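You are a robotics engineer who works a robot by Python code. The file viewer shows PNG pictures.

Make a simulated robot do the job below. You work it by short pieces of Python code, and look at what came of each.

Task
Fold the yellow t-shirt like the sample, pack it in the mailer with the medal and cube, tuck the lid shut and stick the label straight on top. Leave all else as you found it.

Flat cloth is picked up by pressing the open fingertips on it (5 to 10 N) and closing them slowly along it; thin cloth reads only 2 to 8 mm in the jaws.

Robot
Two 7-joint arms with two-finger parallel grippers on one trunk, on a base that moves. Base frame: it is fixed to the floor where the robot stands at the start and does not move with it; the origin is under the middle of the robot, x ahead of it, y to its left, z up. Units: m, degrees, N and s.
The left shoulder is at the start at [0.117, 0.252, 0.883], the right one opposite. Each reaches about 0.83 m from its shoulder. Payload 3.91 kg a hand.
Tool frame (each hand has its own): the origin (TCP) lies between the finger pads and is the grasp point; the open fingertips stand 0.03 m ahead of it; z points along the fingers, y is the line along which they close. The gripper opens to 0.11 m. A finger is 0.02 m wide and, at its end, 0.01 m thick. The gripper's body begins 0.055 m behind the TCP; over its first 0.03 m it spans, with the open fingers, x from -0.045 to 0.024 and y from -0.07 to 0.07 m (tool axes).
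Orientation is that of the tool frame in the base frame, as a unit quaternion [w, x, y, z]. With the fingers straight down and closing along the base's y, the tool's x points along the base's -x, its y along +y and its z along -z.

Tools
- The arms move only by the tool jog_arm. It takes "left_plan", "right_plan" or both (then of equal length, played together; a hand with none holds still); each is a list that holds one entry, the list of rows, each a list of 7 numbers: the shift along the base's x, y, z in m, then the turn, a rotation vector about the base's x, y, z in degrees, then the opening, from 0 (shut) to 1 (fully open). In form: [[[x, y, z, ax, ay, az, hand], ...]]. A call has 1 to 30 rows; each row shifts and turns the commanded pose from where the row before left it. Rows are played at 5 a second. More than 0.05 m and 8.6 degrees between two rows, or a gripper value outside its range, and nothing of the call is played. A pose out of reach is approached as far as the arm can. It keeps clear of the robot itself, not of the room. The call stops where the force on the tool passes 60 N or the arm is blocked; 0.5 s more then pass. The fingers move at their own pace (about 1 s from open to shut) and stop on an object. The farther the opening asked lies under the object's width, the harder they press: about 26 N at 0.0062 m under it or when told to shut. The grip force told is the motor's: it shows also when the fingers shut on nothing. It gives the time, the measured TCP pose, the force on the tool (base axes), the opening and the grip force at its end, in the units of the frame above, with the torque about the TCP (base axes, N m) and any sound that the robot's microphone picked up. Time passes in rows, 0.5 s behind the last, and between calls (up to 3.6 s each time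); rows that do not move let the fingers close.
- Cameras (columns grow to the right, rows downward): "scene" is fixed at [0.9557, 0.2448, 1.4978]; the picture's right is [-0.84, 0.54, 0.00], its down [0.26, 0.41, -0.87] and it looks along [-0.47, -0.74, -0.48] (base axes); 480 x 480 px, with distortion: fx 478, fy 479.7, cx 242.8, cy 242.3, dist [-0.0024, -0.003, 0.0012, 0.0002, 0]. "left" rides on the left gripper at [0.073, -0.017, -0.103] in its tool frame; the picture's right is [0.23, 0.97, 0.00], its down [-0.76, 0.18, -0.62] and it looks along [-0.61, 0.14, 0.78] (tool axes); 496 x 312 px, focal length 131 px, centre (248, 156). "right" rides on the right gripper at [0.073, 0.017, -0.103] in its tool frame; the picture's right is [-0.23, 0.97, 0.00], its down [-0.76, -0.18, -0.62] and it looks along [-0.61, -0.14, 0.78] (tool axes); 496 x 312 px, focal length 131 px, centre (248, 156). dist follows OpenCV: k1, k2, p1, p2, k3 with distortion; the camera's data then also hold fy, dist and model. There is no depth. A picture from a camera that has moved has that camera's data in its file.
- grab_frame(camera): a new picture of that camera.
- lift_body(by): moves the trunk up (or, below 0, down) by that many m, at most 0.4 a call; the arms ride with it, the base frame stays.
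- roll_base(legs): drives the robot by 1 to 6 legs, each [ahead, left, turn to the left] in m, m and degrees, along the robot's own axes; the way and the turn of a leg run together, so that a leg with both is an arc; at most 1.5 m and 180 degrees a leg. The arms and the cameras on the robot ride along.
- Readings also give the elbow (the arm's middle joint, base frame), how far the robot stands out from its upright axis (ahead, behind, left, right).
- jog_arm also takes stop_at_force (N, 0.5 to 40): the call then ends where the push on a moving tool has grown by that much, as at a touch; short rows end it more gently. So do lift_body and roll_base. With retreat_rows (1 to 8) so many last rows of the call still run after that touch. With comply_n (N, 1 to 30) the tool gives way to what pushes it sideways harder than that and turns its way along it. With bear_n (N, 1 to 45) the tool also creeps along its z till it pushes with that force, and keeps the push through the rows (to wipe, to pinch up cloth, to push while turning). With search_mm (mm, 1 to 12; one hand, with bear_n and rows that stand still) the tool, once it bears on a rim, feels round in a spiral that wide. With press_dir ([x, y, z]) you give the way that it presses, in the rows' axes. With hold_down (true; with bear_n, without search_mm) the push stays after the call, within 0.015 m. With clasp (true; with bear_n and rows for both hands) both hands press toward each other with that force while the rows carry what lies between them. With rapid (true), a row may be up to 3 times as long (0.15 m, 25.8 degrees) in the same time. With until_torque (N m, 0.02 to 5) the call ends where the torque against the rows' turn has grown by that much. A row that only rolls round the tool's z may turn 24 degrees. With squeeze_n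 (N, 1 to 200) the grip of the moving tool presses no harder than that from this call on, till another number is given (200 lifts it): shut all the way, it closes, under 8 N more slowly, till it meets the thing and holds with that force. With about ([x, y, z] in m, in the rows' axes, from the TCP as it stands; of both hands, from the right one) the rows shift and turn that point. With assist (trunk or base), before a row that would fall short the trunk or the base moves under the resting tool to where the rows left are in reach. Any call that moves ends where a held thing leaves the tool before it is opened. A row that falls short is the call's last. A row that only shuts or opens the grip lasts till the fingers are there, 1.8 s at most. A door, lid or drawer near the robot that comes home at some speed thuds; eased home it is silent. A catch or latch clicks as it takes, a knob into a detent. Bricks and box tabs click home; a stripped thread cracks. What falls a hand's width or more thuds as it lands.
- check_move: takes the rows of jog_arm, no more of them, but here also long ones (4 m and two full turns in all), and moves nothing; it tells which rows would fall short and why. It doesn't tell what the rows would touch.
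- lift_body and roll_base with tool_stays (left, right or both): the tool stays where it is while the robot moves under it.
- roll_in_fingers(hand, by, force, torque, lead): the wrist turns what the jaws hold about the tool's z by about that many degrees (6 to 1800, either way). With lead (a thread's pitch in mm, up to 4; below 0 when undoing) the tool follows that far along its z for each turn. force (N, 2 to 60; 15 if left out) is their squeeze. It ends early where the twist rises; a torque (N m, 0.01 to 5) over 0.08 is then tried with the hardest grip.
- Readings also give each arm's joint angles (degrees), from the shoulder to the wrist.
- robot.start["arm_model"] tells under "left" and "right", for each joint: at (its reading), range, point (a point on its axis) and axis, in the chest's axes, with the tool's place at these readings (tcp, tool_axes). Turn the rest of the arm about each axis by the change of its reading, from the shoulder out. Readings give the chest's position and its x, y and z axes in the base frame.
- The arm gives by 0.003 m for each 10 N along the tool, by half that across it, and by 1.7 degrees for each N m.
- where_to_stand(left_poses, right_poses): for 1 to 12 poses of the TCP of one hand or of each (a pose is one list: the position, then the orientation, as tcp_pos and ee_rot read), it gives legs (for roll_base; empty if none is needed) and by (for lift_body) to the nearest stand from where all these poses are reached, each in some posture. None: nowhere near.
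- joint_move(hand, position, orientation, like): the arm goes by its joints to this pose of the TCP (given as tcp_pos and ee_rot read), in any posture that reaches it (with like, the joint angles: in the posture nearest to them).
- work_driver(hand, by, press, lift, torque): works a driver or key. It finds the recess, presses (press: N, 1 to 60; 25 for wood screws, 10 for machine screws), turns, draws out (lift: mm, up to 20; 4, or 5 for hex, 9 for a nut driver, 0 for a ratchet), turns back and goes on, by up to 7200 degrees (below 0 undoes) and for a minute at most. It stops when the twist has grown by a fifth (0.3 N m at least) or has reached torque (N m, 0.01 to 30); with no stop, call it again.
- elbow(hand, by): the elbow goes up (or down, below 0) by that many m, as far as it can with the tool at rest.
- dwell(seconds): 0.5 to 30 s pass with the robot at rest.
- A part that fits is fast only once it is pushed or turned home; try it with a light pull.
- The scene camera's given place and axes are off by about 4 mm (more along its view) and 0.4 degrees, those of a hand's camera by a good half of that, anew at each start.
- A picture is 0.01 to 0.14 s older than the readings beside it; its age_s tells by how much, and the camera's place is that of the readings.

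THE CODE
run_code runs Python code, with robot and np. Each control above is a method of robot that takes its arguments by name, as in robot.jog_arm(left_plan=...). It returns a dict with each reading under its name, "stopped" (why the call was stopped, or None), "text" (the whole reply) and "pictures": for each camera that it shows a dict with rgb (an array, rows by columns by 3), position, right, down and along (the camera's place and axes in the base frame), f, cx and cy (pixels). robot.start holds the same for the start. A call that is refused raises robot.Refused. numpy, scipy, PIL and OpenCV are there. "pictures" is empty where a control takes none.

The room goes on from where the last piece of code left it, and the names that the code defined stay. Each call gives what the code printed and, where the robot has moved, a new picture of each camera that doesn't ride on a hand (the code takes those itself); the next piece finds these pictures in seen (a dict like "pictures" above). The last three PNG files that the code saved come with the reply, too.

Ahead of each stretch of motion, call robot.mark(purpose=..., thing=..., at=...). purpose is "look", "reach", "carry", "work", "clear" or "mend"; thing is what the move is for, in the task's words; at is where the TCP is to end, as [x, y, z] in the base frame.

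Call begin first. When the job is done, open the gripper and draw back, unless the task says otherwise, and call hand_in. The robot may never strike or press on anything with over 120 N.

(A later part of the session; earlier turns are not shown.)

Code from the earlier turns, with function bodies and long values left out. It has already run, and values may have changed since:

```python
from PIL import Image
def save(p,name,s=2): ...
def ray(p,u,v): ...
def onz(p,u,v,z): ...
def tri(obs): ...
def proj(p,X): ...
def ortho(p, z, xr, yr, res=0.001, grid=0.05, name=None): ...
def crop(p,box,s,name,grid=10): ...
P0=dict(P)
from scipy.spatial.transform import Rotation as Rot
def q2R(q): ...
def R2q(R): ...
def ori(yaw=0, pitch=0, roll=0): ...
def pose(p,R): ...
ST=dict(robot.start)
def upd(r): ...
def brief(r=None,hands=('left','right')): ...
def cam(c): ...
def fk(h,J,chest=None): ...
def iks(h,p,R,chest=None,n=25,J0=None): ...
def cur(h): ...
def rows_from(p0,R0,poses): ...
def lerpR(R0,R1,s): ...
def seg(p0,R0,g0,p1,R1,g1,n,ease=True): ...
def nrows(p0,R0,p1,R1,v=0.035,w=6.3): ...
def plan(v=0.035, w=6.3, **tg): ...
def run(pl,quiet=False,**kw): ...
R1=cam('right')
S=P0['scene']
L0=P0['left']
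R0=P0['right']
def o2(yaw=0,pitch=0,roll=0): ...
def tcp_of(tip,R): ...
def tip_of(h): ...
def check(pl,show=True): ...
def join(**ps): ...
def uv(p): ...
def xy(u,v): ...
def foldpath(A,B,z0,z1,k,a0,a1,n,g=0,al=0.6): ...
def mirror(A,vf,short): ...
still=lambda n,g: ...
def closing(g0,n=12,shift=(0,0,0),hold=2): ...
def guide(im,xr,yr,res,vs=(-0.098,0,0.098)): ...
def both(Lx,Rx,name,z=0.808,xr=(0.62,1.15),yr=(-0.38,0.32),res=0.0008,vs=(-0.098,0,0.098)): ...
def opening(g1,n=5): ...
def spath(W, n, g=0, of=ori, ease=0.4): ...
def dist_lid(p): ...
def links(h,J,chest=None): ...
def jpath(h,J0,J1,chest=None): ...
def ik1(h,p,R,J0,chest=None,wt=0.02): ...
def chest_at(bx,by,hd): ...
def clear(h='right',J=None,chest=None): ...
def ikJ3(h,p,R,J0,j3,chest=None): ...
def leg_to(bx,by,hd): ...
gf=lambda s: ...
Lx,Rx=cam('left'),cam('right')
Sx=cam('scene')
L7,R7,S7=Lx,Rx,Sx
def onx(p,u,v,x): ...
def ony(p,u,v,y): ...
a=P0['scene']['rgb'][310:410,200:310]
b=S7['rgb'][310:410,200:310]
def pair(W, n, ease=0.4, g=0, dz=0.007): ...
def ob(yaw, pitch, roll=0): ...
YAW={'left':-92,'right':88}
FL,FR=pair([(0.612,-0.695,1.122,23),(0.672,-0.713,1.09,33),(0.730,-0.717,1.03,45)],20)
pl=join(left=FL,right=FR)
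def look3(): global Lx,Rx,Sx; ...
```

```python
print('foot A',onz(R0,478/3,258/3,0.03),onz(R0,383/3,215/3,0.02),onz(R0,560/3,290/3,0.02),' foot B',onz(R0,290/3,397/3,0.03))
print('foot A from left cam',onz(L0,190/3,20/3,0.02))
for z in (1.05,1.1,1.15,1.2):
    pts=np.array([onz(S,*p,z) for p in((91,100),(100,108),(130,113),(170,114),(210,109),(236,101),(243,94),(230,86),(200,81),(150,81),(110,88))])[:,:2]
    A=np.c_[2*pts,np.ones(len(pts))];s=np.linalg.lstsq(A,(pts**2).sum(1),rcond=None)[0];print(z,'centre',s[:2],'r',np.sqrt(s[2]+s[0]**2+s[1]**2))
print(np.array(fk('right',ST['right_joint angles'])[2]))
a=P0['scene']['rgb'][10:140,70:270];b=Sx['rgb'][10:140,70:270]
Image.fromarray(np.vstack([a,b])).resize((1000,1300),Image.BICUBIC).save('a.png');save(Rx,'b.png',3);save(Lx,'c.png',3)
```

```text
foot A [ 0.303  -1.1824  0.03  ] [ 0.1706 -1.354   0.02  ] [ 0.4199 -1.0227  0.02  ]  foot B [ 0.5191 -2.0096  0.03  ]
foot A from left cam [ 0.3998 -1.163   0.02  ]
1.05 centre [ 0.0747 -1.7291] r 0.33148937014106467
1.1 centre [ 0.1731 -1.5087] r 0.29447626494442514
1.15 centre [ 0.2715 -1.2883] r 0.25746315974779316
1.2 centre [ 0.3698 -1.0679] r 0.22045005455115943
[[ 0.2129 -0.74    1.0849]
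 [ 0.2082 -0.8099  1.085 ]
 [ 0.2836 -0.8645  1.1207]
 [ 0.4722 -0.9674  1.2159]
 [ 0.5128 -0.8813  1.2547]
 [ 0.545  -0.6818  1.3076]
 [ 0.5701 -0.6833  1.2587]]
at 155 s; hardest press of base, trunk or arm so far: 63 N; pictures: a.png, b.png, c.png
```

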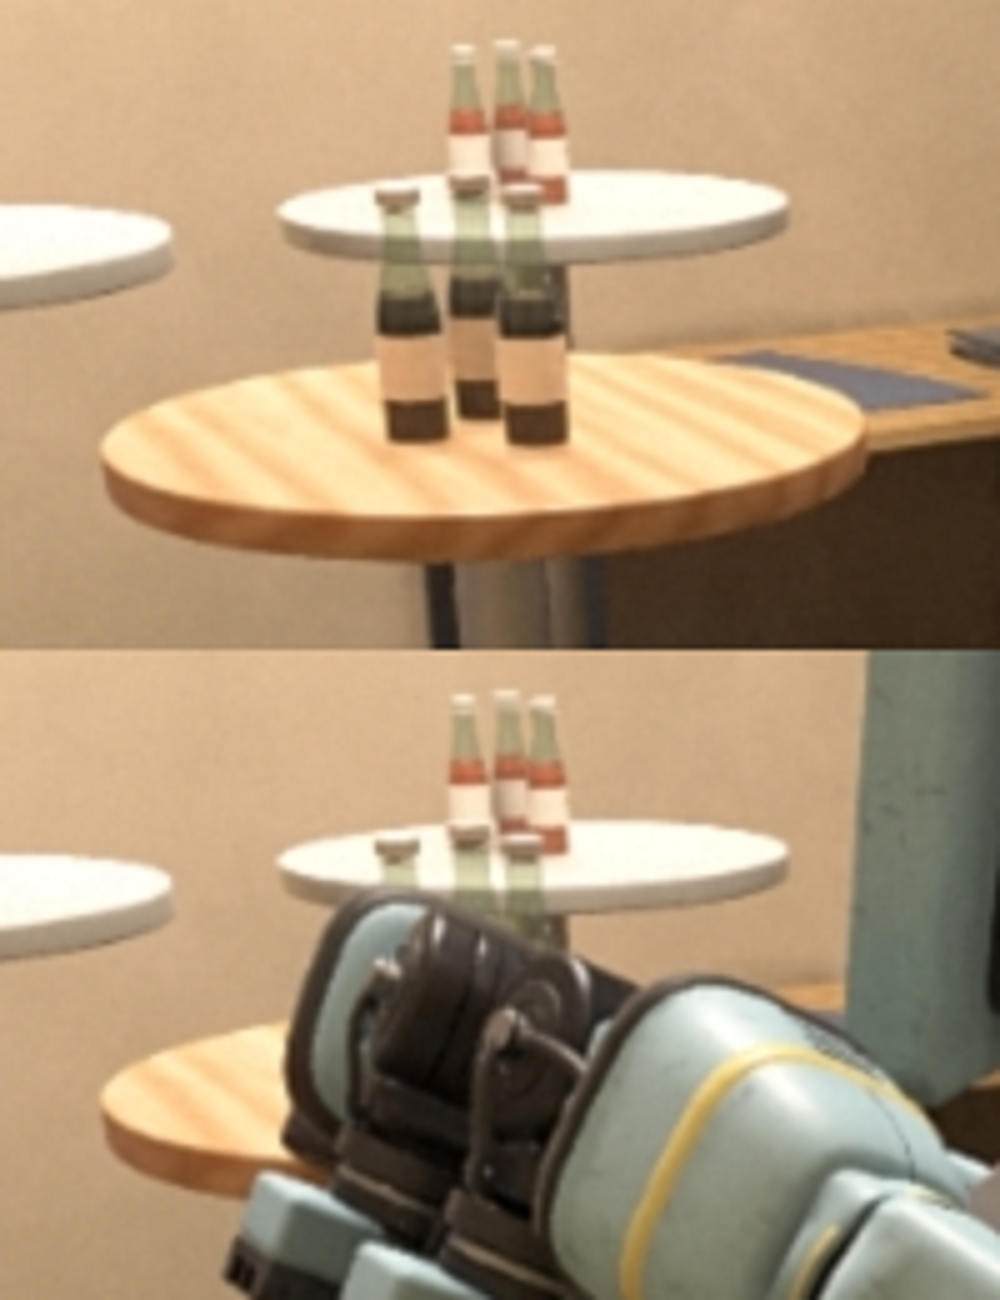

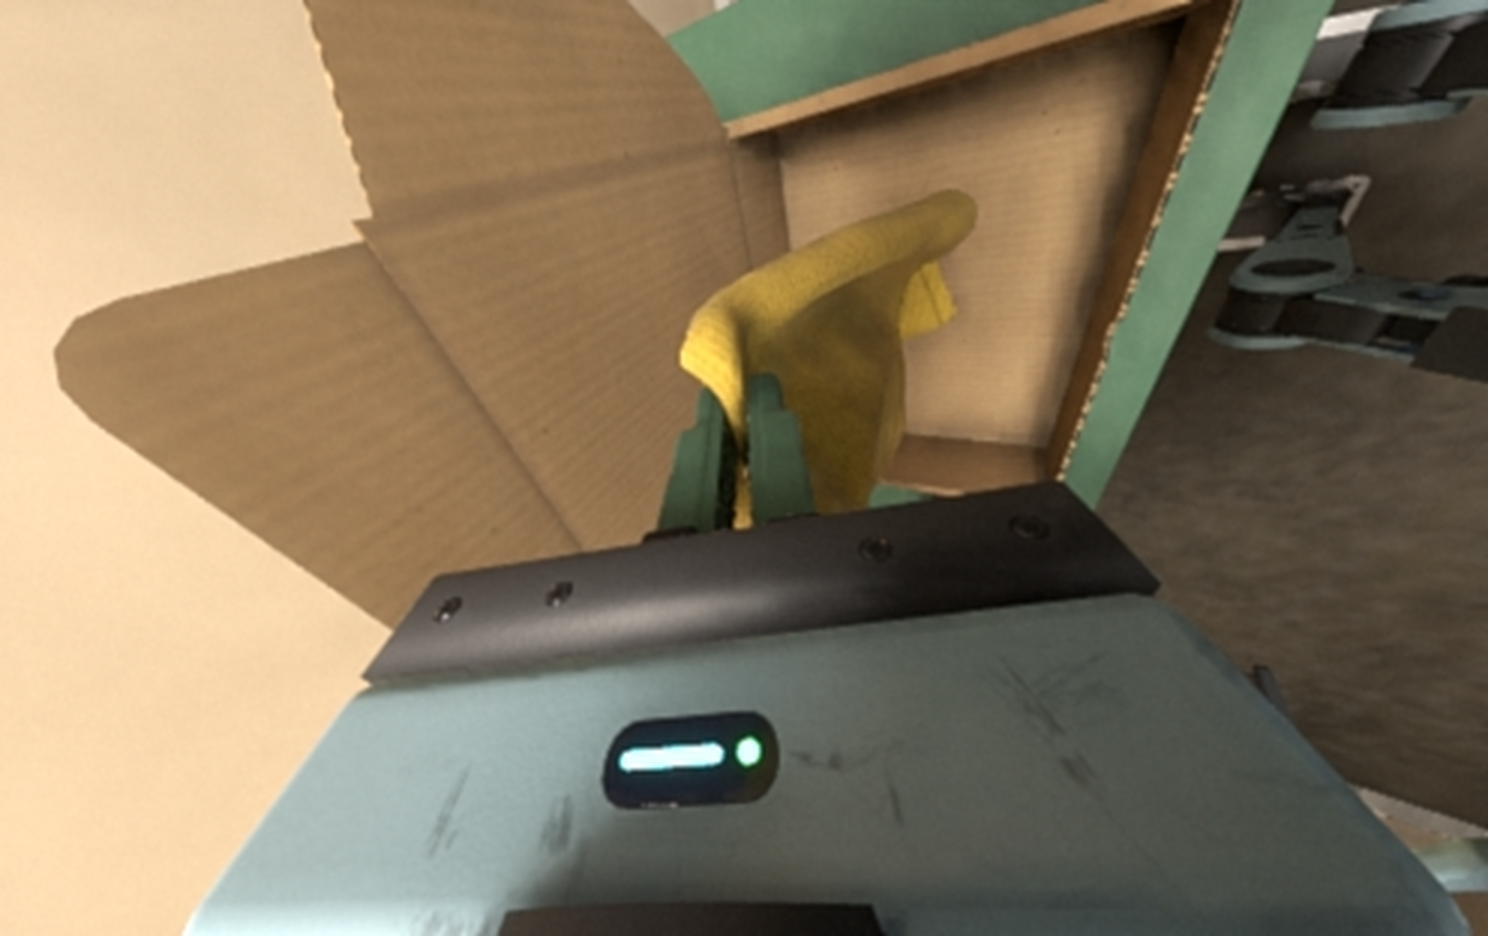

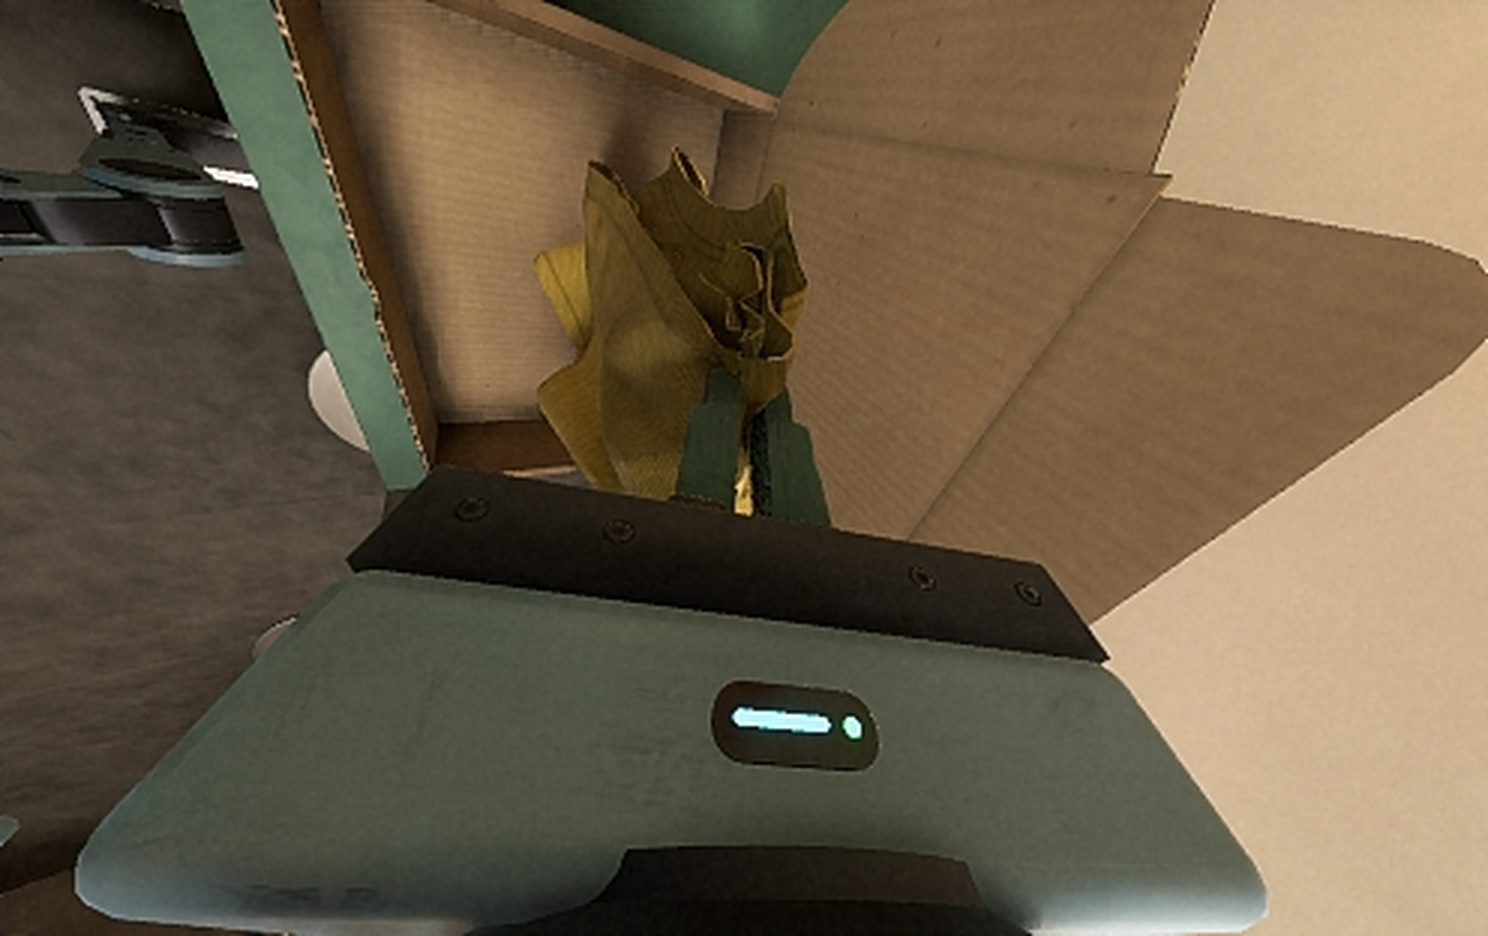

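```python
TC=np.array([0.31,-1.19])
def dist_tab(p):
    r=np.linalg.norm(p[:2]-TC)
    return min(np.hypot(max(0,r-0.25),max(0,1.135-p[2],p[2]-1.175)),np.hypot(max(0,r-0.09),max(0,p[2]-1.36)))
def ctab(J=None,chest=None):
    t,Rt,P_=links('right',ST['right_joint angles'] if J is None else J,chest);return round(float(min(dist_tab(p)-r for p,r in P_)),3)
print('now',ctab())
PR=[((0.645,-0.70,1.11),28),((0.73,-0.717,1.03),45),((0.725,-0.717,0.975),45),((0.64,-0.712,0.90),30),((0.57,-0.708,0.845),15),((0.57,-0.708,0.95),15)]
for bx,by,hd in [(0.15,-0.45,-4),(0.15,-0.40,-4),(0.13,-0.45,-15),(0.13,-0.40,-15),(0.10,-0.42,-25),(0.08,-0.45,-15),(0.08,-0.40,-15)]:
    ch=chest_at(bx,by,hd);o=[];ol=[]
    for p,pt in PR:
        c=[]
        for j3 in(-72,-95):
            J,e=ikJ3('right',tcp_of(p,ob(86.7,pt)),ob(86.7,pt),np.array([125,30,-80,100,80,-90,-20]),j3,ch);c.append(ctab(J,ch))
        o.append((min(c),int(J[3]),float(e)))
        J,e=ikJ3('left',tcp_of(np.array(p)+[0.008,0.142,0.007],ob(-93.3,pt)),ob(-93.3,pt),np.array([125,10,-80,100,80,-90,-20]),-85,ch);ol.append((int(J[1]),int(J[3]),float(e)))
    print(bx,by,hd,o,'\n     L',ol)
```

```text
now -0.018
0.15 -0.45 -4 [(-0.032, 113, 0.0), (-0.05, 117, 0.0), (-0.041, 120, 0.0), (-0.017, 129, 0.0), (0.004, 133, 0.0), (-0.05, 131, 0.0)] 
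     L [(0, 82, 0.0), (0, 85, 0.0), (0, 88, 0.0), (0, 97, 0.0), (0, 99, 0.0), (0, 98, 0.0)]
0.15 -0.4 -4 [(-0.021, 112, 0.0), (-0.04, 116, 0.0), (-0.034, 119, 0.0), (-0.013, 128, 0.0), (0.004, 132, 0.0), (-0.049, 130, 0.0)] 
     L [(-8, 71, 0.0), (-10, 73, 0.0), (-9, 77, 0.0), (-8, 86, 0.0), (-9, 89, 0.0), (-8, 87, 0.0)]
0.13 -0.45 -15 [(-0.023, 98, 0.0), (-0.039, 101, 0.0), (-0.046, 104, 0.0), (-0.022, 114, 0.0), (0.003, 118, 0.0), (-0.05, 116, 0.0)] 
     L [(13, 91, 0.0), (13, 94, 0.0), (14, 97, 0.0), (13, 105, 0.0), (13, 107, 0.0), (13, 105, 0.0)]
0.13 -0.4 -15 [(-0.005, 98, 0.0), (-0.019, 100, 0.0), (-0.025, 104, 0.0), (-0.019, 114, 0.0), (0.003, 117, 0.0), (-0.047, 116, 0.0)] 
     L [(4, 81, 0.0), (4, 83, 0.0), (5, 87, 0.0), (5, 95, 0.0), (4, 97, 0.0), (4, 95, 0.0)]
0.1 -0.42 -25 [(0.025, 79, 0.0), (0.015, 80, 0.0), (0.005, 84, 0.0), (-0.009, 96, 0.0), (0.006, 100, 0.0), (-0.021, 98, 0.0)] 
     L [(21, 91, 0.0), (22, 94, 0.0), (23, 98, 0.0), (22, 105, 0.0), (22, 108, 0.0), (22, 106, 0.0)]
0.08 -0.45 -15 [(-0.003, 86, 0.0), (-0.017, 88, 0.0), (-0.025, 91, 0.0), (-0.021, 102, 0.0), (0.002, 106, 0.0), (-0.05, 105, 0.0)] 
     L [(13, 82, 0.0), (12, 84, 0.0), (13, 88, 0.0), (14, 96, 0.0), (14, 100, 0.0), (14, 98, 0.0)]
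0.08 -0.4 -15 [(0.019, 86, 0.0), (0.007, 87, 0.0), (-0.001, 91, 0.0), (-0.009, 102, 0.0), (0.005, 106, 0.0), (-0.026, 104, 0.0)] 
     L [(4, 71, 0.0), (3, 73, 0.0), (4, 77, 0.0), (5, 86, 0.0), (6, 89, 0.0), (5, 87, 0.0)]
at 155 s; hardest press of base, trunk or arm so far: 63 N; pictures: none, as the robot has not moved
```

```python
def evalstand(bx,by,hd):
    ch=chest_at(bx,by,hd);o=[];ol=[]
    for p,pt in PR:
        c=[]
        for j3 in(-75,-95):
            J,e=ikJ3('right',tcp_of(p,ob(86.7,pt)),ob(86.7,pt),np.array([125,30,-80,80,80,-90,-20]),j3,ch);c.append(ctab(J,ch))
        o.append((min(c),int(J[3]),float(e)))
        J,e=ikJ3('left',tcp_of(np.array(p)+[0.008,0.142,0.007],ob(-93.3,pt)),ob(-93.3,pt),np.array([125,10,-80,100,80,-90,-20]),-85,ch);ol.append((int(J[1]),int(J[3]),float(e)))
    print(bx,by,hd,o,'\n     L',ol)
for s in [(0.10,-0.35,-30),(0.06,-0.38,-27),(0.10,-0.30,-30),(0.12,-0.33,-38),(0.04,-0.36,-22)]: evalstand(*s)
```

```text
0.1 -0.35 -30 [(0.084, 69, 0.0), (0.078, 70, 0.0), (0.067, 74, 0.0), (0.047, 87, 0.0), (0.049, 91, 0.0), (0.041, 90, 0.0)] 
     L [(16, 83, 0.0), (17, 86, 0.0), (18, 89, 0.0), (18, 96, 0.0), (17, 99, 0.0), (17, 97, 0.0)]
0.06 -0.38 -27 [(0.086, 62, 0.0), (0.08, 62, 0.0), (0.068, 66, 0.0), (0.043, 81, 0.0), (0.044, 85, 0.0), (0.035, 84, 0.0)] 
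     L [(17, 79, 0.0), (18, 81, 0.0), (19, 85, 0.0), (19, 93, 0.0), (19, 96, 0.0), (19, 94, 0.0)]
0.1 -0.3 -30 [(0.12, 66, 0.0), (0.116, 65, 0.0), (0.105, 70, 0.0), (0.084, 83, 0.0), (0.083, 88, 0.0), (0.079, 86, 0.0)] 
     L [(7, 70, 0.0), (8, 73, 0.0), (9, 77, 0.0), (9, 84, 0.0), (9, 87, 0.0), (8, 85, 0.0)]
0.12 -0.33 -38 [(0.119, 62, 0.0), (0.115, 62, 0.0), (0.103, 66, 0.0), (0.079, 80, 0.0), (0.078, 85, 0.0), (0.074, 84, 0.0)] 
     L [(23, 90, 0.0), (26, 94, 0.0), (26, 97, 0.0), (25, 104, 0.0), (24, 106, 0.0), (23, 104, 0.0)]
0.04 -0.36 -22 [(0.094, 62, 0.0), (0.088, 62, 0.0), (0.077, 67, 0.0), (0.052, 81, 0.0), (0.052, 85, 0.0), (0.043, 84, 0.0)] 
     L [(5, 62, 0.0), (5, 64, 0.0), (7, 68, 0.0), (8, 78, 0.0), (9, 82, 0.0), (8, 80, 0.0)]
at 155 s; hardest press of base, trunk or arm so far: 63 N; pictures: none, as the robot has not moved
```

```python
robot.mark(purpose='mend',thing='yellow t-shirt',at=[float(a) for a in cur('left')[0]])
r=upd(robot.roll_base(legs=[leg_to(0.10,-0.315,-30)],tool_stays='both'));brief(r);print(ST['robot x, y, heading'],ctab())
look3()
```

```text
t 160.3 stopped: None
left [ 0.6387 -0.5637  1.1444] z [ 0.46 -0.03 -0.89] y [ 0.89 -0.05  0.46] F [0.9, 0.7, -0.2] w 0.0074 gf 15.7 J [148.0, 9.5, -89.5, 73.2, 86.7, -102.2, -2.9] el [0.559, -0.259, 1.2371]
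right [ 0.6341 -0.6874  1.1381] z [ 0.46 -0.03 -0.89] y [-0.89  0.04 -0.46] F [-0.4, -0.1, -1.0] w 0.0068 gf 14.6 J [138.1, 15.3, -77.6, 67.0, 86.6, -87.4, -64.2] el [0.2781, -0.7771, 1.1889]
  > the right forearm leant on something, up to 19 N
  > hardest press of base, trunk or arm so far: 63 N
  > stops so far: 2
[0.1022, -0.3119, -29.8] 0.115
at 161 s; hardest press of base, trunk or arm so far: 63 N; pictures: scene, a.png, b.png, c.png
```

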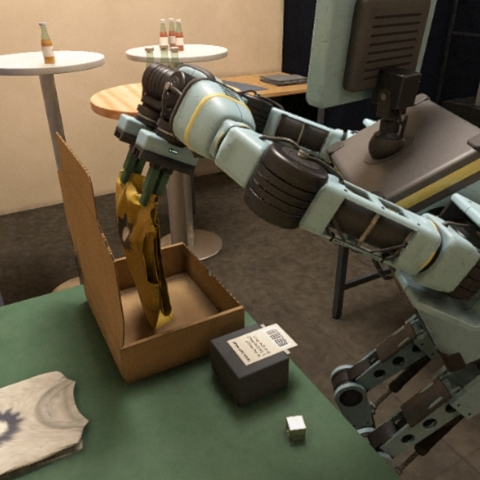

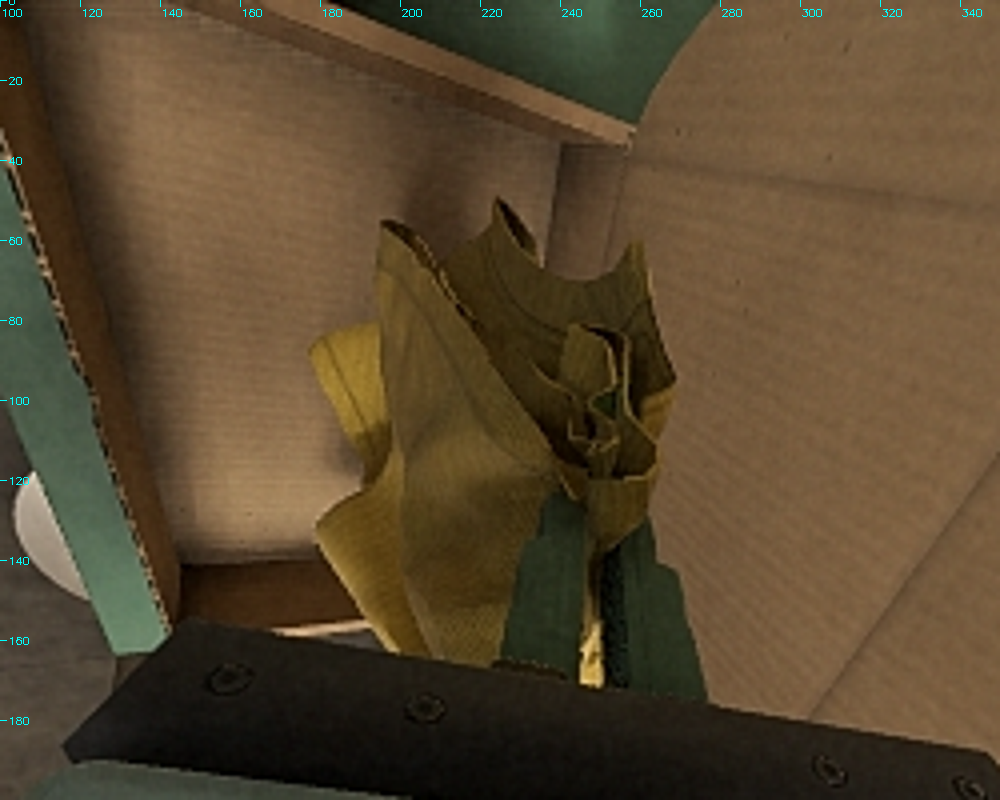

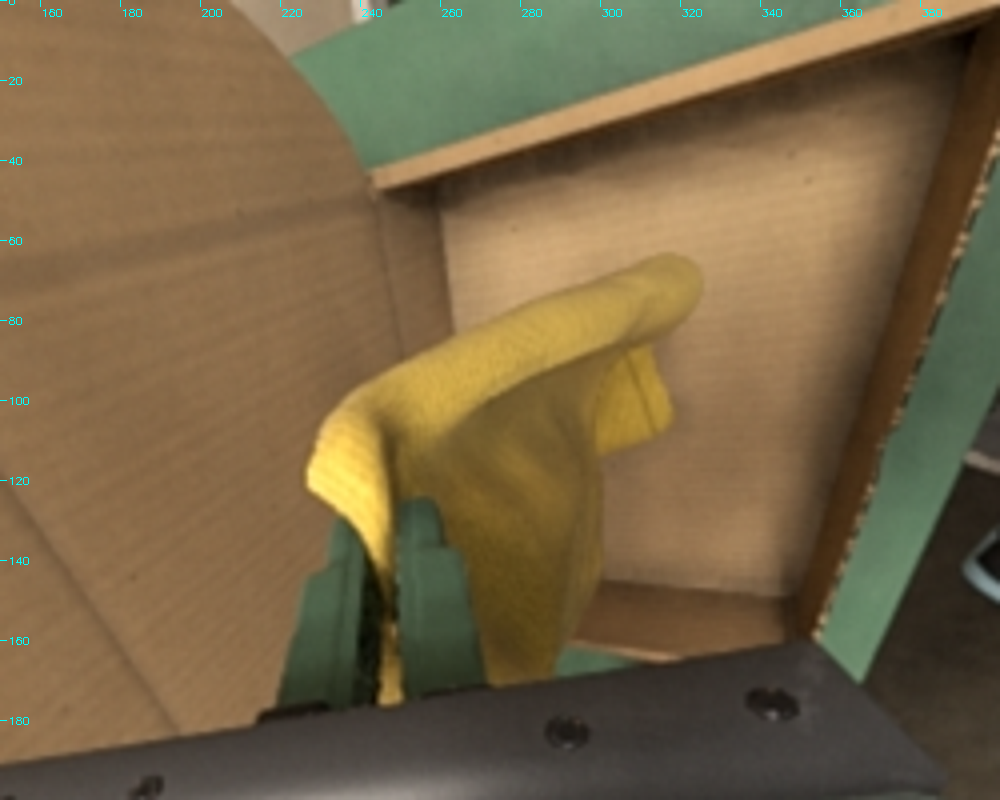

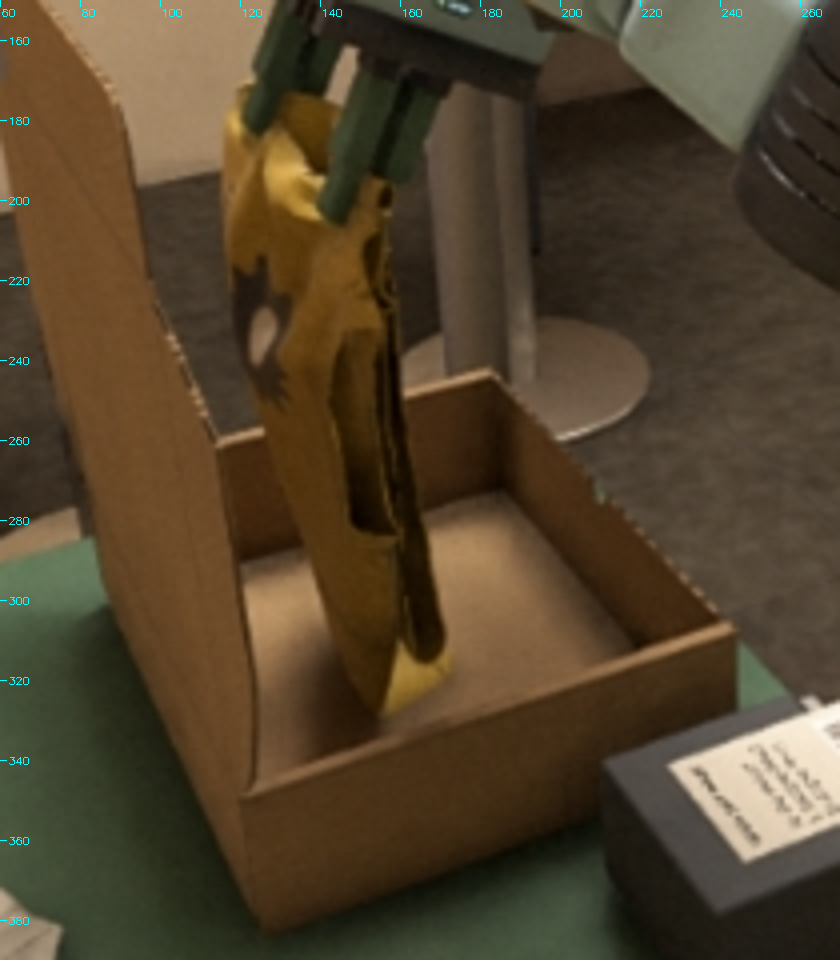

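```python
print('tips',tip_of('left'),tip_of('right'))
print('cuff tip',tri([(Lx,177,86.5),(Rx,318,104),(Sx,173,316.5)]))
print('cuff low',onz(Rx,311.5,86.5,0.805),onz(Lx,190,112,0.812))
print('fold-end bottom',tri([(Lx,179.5,131),(Rx,323,70)]))
print('hem bottom',tri([(Lx,196,55),(Sx,167,314.5)]))
print('lower neck',tri([(Lx,224,49),(Sx,159,283.5)]),'upper neck',tri([(Lx,259,61),(Sx,157,226)]))
```

```text
tips [ 0.6524 -0.5645  1.1177] [ 0.6479 -0.6882  1.1115]
cuff tip (array([ 0.6042, -0.6028,  0.7992]), [0.0006, 0.0008, 0.001])
cuff low [ 0.6206 -0.653   0.805 ] [ 0.6279 -0.6698  0.812 ]
fold-end bottom (array([ 0.59  , -0.6973,  0.8713]), [0.0011, 0.0011])
hem bottom (array([ 0.648 , -0.5217,  0.8744]), [0.0037, 0.0037])
lower neck (array([ 0.6706, -0.4973,  0.975 ]), [0.0013, 0.0013]) upper neck (array([ 0.6632, -0.4961,  1.0984]), [0.0021, 0.0021])
at 161 s; hardest press of base, trunk or arm so far: 63 N; pictures: none, as the robot has not moved
```

```python
FL,FR=pair([(0.645,-0.704,1.075,31),(0.658,-0.712,1.04,35),(0.695,-0.714,1.008,41)],16)
pl=join(left=FL,right=FR);assert check(pl)
robot.mark(purpose='work',thing='yellow t-shirt',at=[0.565,-0.567,0.87])
run(pl);print(clear('left')[0],clear('right')[0],ctab())
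look3()
```

```text
check 16 rows: every row is in reach
t 164.4 stopped: None
left [ 0.6838 -0.57    1.0375] z [ 0.66 -0.04 -0.75] y [ 0.75 -0.04  0.66] F [0.2, 0.5, 0.0] w 0.0074 gf 15.3 J [139.9, 11.9, -100.2, 83.8, 68.5, -91.4, 7.1] el [0.5821, -0.255, 1.191]
right [ 0.6756 -0.7125  1.0301] z [ 0.65 -0.04 -0.76] y [-0.76  0.04 -0.65] F [-0.2, 0.5, -0.9] w 0.0068 gf 14.5 J [125.1, 21.4, -81.4, 76.8, 70.9, -65.4, -58.2] el [0.267, -0.8099, 1.115]
  > left joints allow a turn about the tool's z of: [180.0, -180.0]
  > right joints allow a turn about the tool's z of: [270.0, -110.0]
  > hardest press of base, trunk or arm so far: 63 N
  > stops so far: 2
0.051 0.051 0.084
at 166 s; hardest press of base, trunk or arm so far: 63 N; pictures: scene, a.png, b.png, c.png
```

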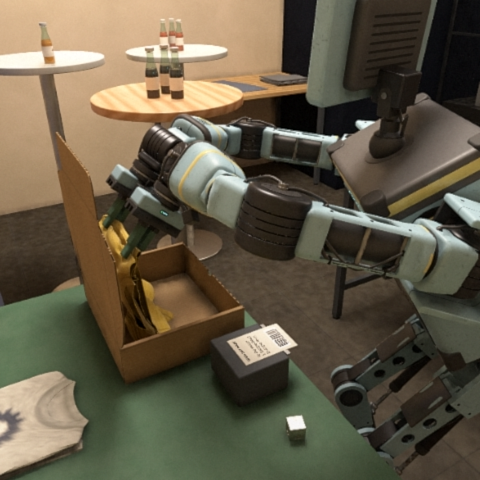

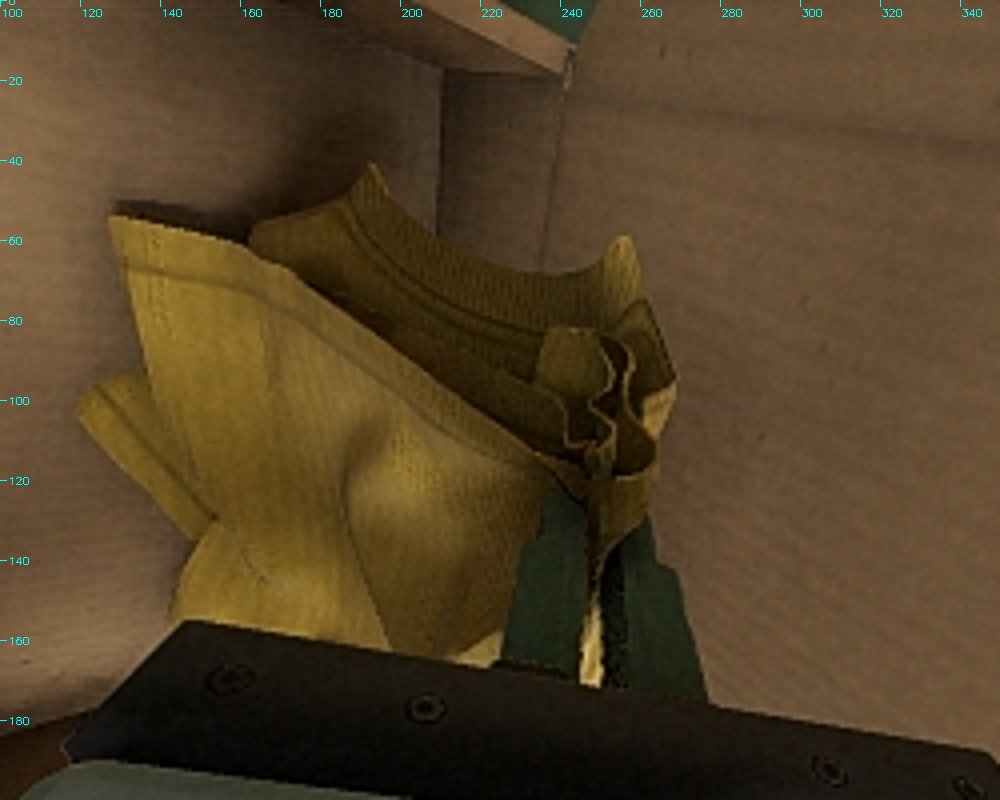

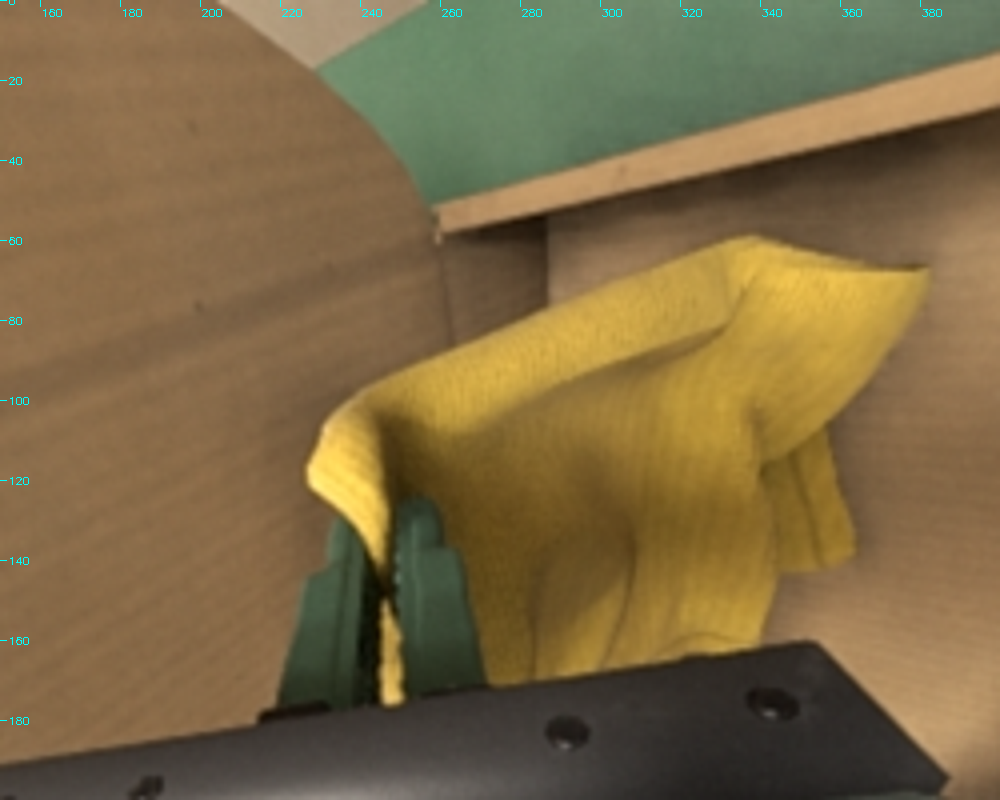

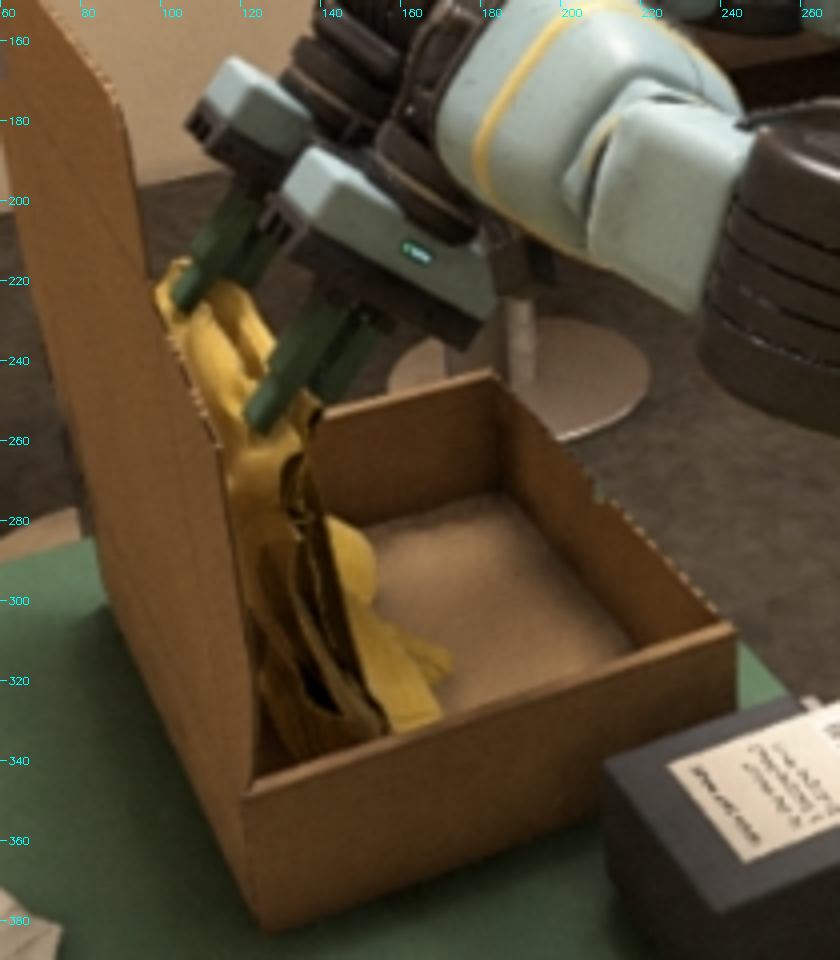

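```python
print('tips',tip_of('left'),tip_of('right'))
print('cuff tip',tri([(Lx,119,102.5),(Rx,363.5,138),(Sx,173,316.5)]))
print('hem end',onz(Lx,127,53.5,0.814),'hem bend',onz(Lx,168,66,0.825),'chest bend',onz(Lx,162,58,0.82))
print('fold-end end',onz(Rx,382.5,66.5,0.808),tri([(Rx,382.5,66.5),(Sx,147,279.5)]),'kink',onz(Rx,337,59,0.83),onz(Rx,337,59,0.845))
print('lower neck',onz(Lx,193,40.5,0.87))
```

```text
tips [ 0.7035 -0.5711  1.0149] [ 0.6952 -0.7137  1.0074]
cuff tip (array([ 0.6041, -0.6037,  0.8015]), [0.0032, 0.0022, 0.0028])
hem end [ 0.6353 -0.5351  0.814 ] hem bend [ 0.6835 -0.5447  0.825 ] chest bend [ 0.6781 -0.5353  0.82  ]
fold-end end [ 0.6032 -0.7234  0.808 ] (array([ 0.6074, -0.7304,  0.834 ]), [0.0056, 0.0056]) kink [ 0.6553 -0.7473  0.83  ] [ 0.6516 -0.7492  0.845 ]
lower neck [ 0.709  -0.5036  0.87  ]
at 166 s; hardest press of base, trunk or arm so far: 63 N; pictures: none, as the robot has not moved
```

```python
tl,tr=tip_of('left'),tip_of('right')
FL=spath([[*tl,-93.3,41],[0.735,-0.573,1.010,-93.3,45]],5,of=ob);FR=spath([[*tr,86.7,41],[0.732,-0.715,1.006,86.7,45]],5,of=ob)
FL+=spath([[0.735,-0.573,1.010,-93.3,45],[0.705,-0.571,0.965,-93.3,41],[0.645,-0.568,0.912,-93.3,31],[0.598,-0.565,0.872,-93.3,21]],16,of=ob)
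FR+=spath([[0.732,-0.715,1.006,86.7,45],[0.699,-0.714,0.958,86.7,41],[0.638,-0.711,0.905,86.7,31],[0.590,-0.708,0.865,86.7,21]],16,of=ob)
pl=join(left=FL,right=FR);assert check(pl)
run(pl);print(ctab())
look3()
```

```text
check 21 rows: every row is in reach
t 171.3 stopped: None
left [ 0.5867 -0.5644  0.9003] z [ 0.36 -0.02 -0.93] y [ 0.93 -0.06  0.36] F [0.6, 0.6, 0.6] w 0.0074 gf 15.2 J [127.2, 11.8, -98.9, 92.6, 75.9, -88.5, 18.0] el [0.5951, -0.2642, 1.1169]
right [ 0.5788 -0.7079  0.8933] z [ 0.36 -0.02 -0.93] y [-0.93  0.05 -0.36] F [0.0, 0.5, -0.6] w 0.0068 gf 14.4 J [116.8, 29.2, -86.7, 90.7, 74.5, -74.0, -53.8] el [0.2332, -0.839, 1.065]
  > left joints allow a turn about the tool's z of: [190.0, -170.0]
  > right joints allow a turn about the tool's z of: [280.0, -120.0]
  > hardest press of base, trunk or arm so far: 63 N
  > stops so far: 2
0.08
at 173 s; hardest press of base, trunk or arm so far: 63 N; pictures: scene, a.png, b.png, c.png
```

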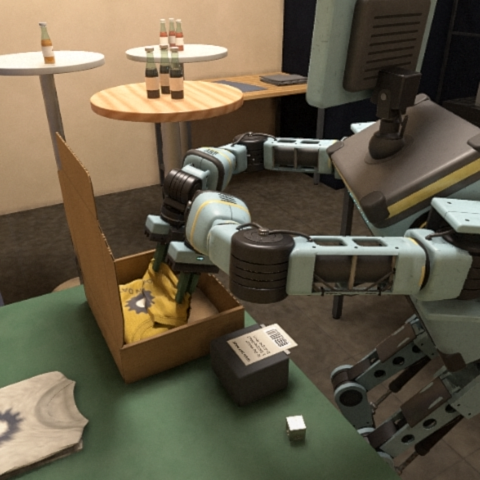

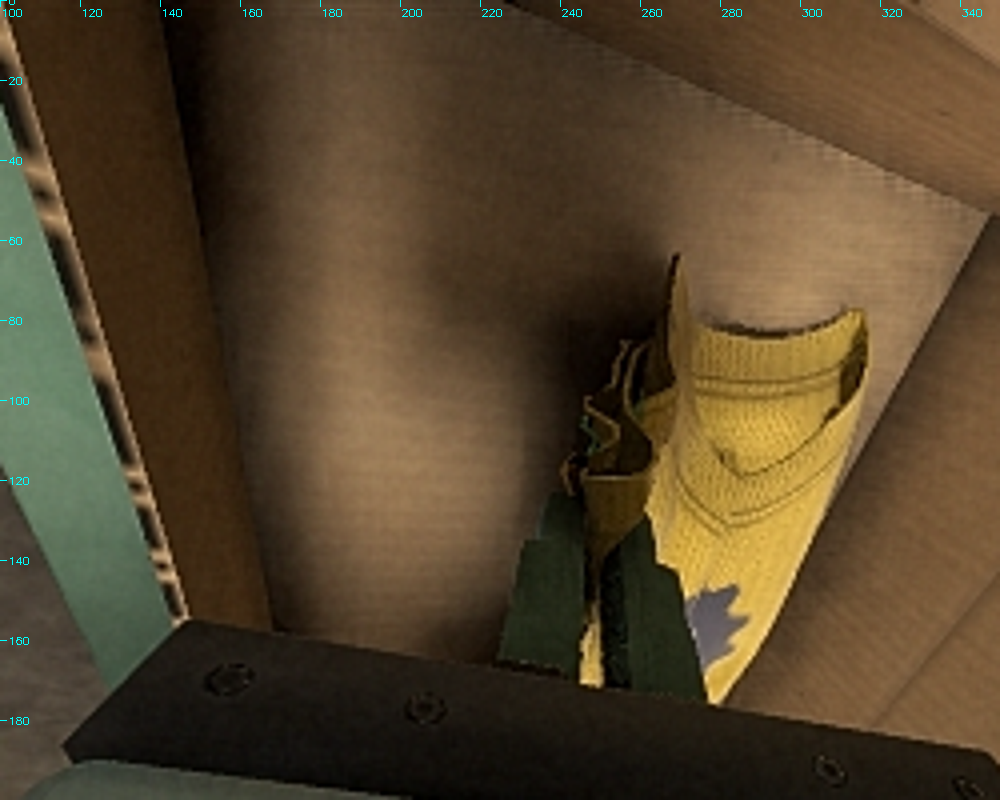

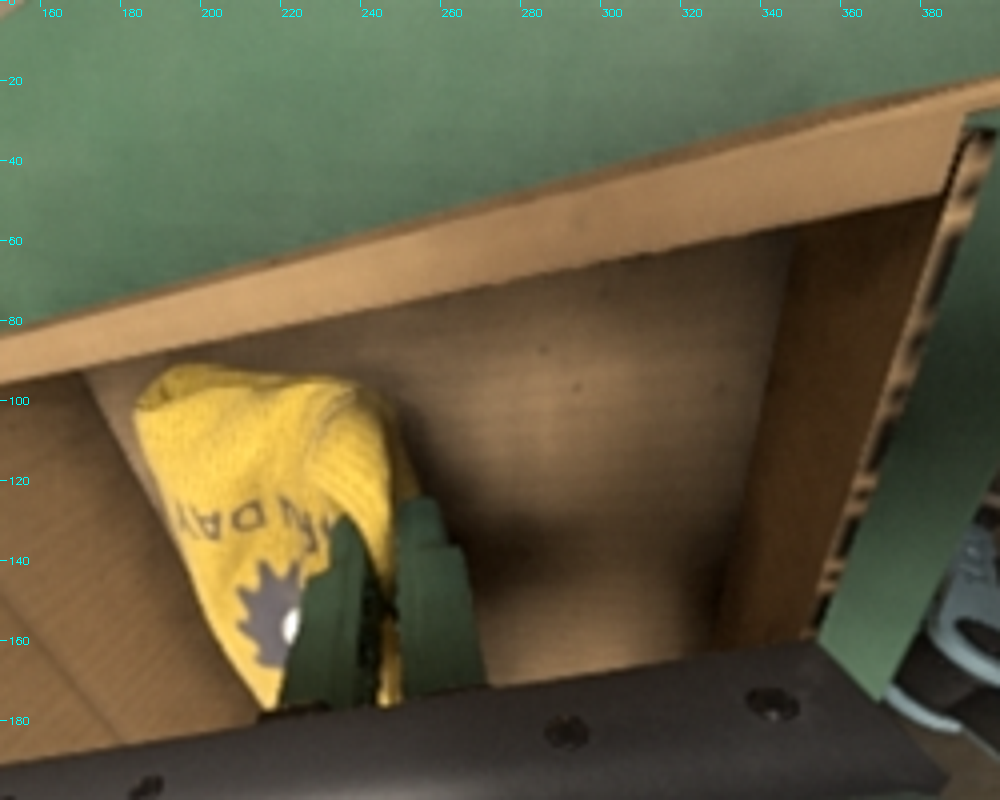

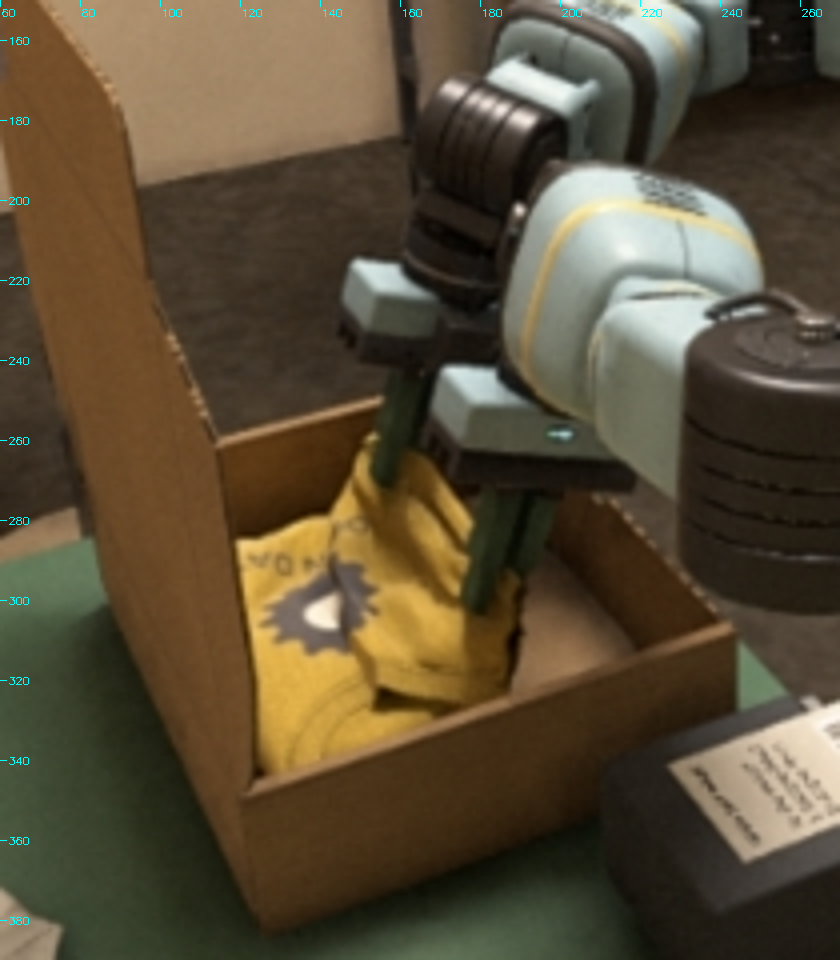

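```python
def boxmap(ps,z,name,res=0.0005):
    Image.fromarray(np.vstack([ortho(p,z,(0.48,0.79),(-0.80,-0.42),res,grid=0.02) for p in ps])).save(name)
boxmap((Lx,Rx),0.825,'a.png');boxmap((Sx,),0.825,'b.png')
print('lower neck',onz(Lx,315,77.5,0.825),'gear',tri([(Sx,140.5,303),(Rx,224,156)]))
```

```text
lower neck [ 0.708  -0.5047  0.825 ] gear (array([ 0.6662, -0.6496,  0.8343]), [0.0024, 0.0024])
at 173 s; hardest press of base, trunk or arm so far: 63 N; pictures: a.png, b.png
```

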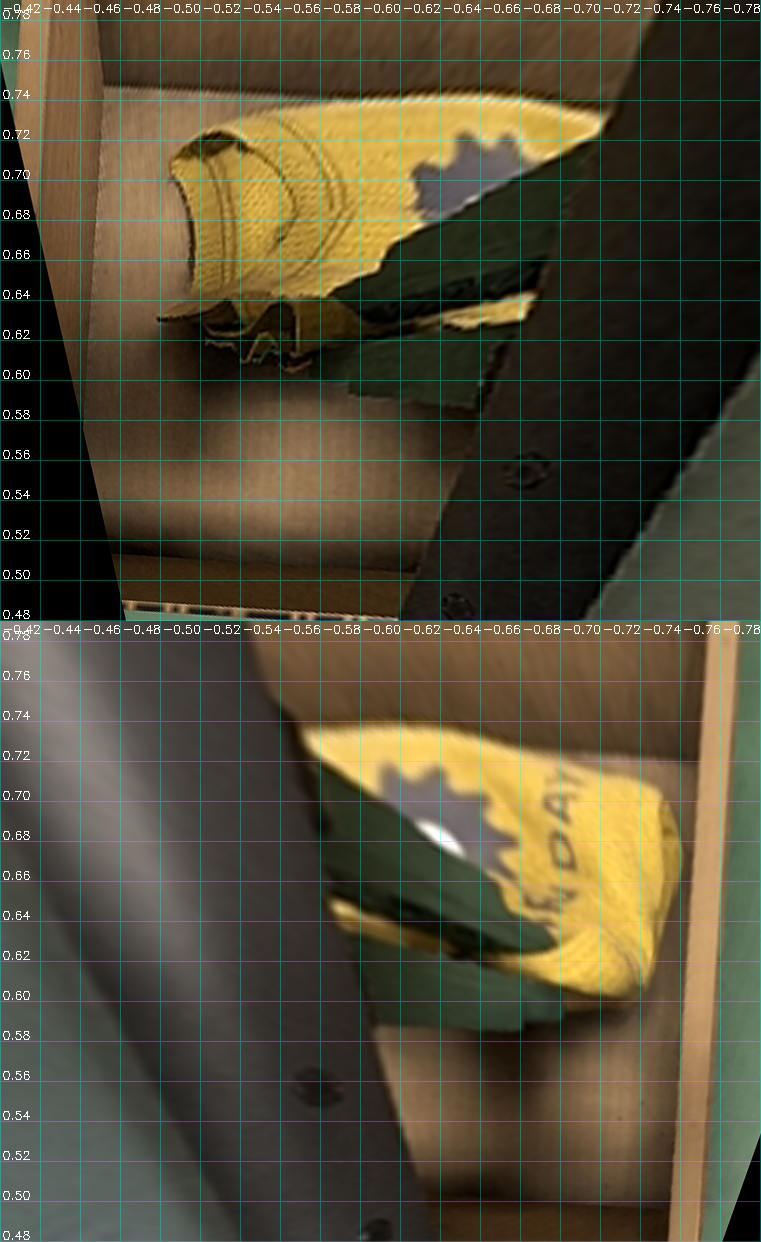

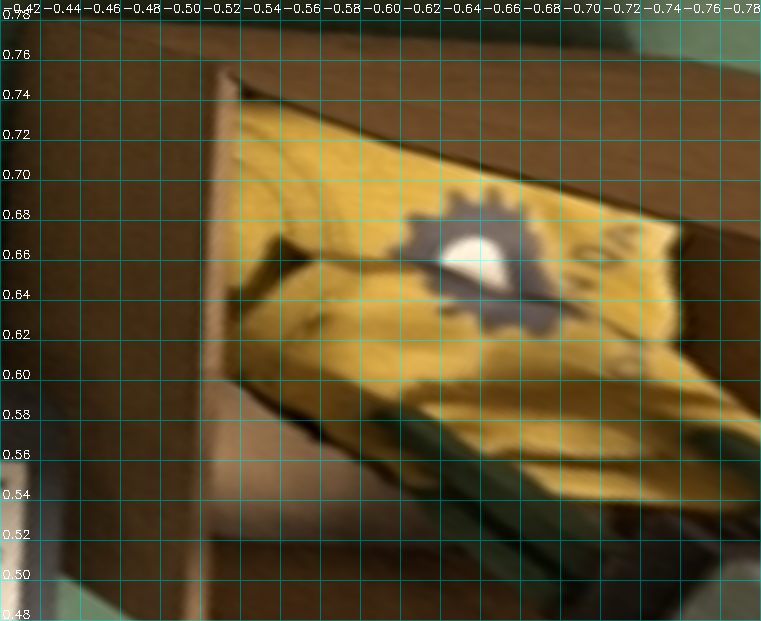

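```python
tl,tr=tip_of('left'),tip_of('right')
FL=spath([[*tl,-93.3,21],[0.575,-0.562,0.853,-93.3,17],[0.553,-0.559,0.845,-93.3,13]],9,of=ob);FR=spath([[*tr,86.7,21],[0.565,-0.705,0.846,86.7,17],[0.541,-0.703,0.838,86.7,13]],9,of=ob)
pl=join(left=FL,right=FR);assert check(pl)
run(pl);print(ctab())
Lx,Rx=cam('left'),cam('right');Sx=cam('scene')
boxmap((Lx,Rx),0.83,'a.png');crop(Sx,(100,230,260,370),6,'b.png',20)
```

```text
check 9 rows: every row is in reach
t 174.8 stopped: None
left [ 0.5468 -0.5586  0.8742] z [ 0.22 -0.02 -0.97] y [ 0.97 -0.05  0.22] F [0.9, 0.2, 0.9] w 0.0074 gf 15.5 J [123.7, 12.1, -97.6, 95.5, 80.0, -87.0, 21.0] el [0.597, -0.2629, 1.097]
right [ 0.5348 -0.7023  0.8678] z [ 0.23 -0.02 -0.97] y [-0.97  0.06 -0.23] F [-0.1, 0.8, -0.8] w 0.0068 gf 13.5 J [116.5, 31.8, -89.5, 96.1, 77.8, -78.2, -51.4] el [0.22, -0.8481, 1.0619]
  > left joints allow a turn about the tool's z of: [190.0, -160.0]
  > right joints allow a turn about the tool's z of: [230.0, -120.0]
  > hardest press of base, trunk or arm so far: 63 N
  > stops so far: 2
0.077
at 175 s; hardest press of base, trunk or arm so far: 63 N; pictures: scene, a.png, b.png
```

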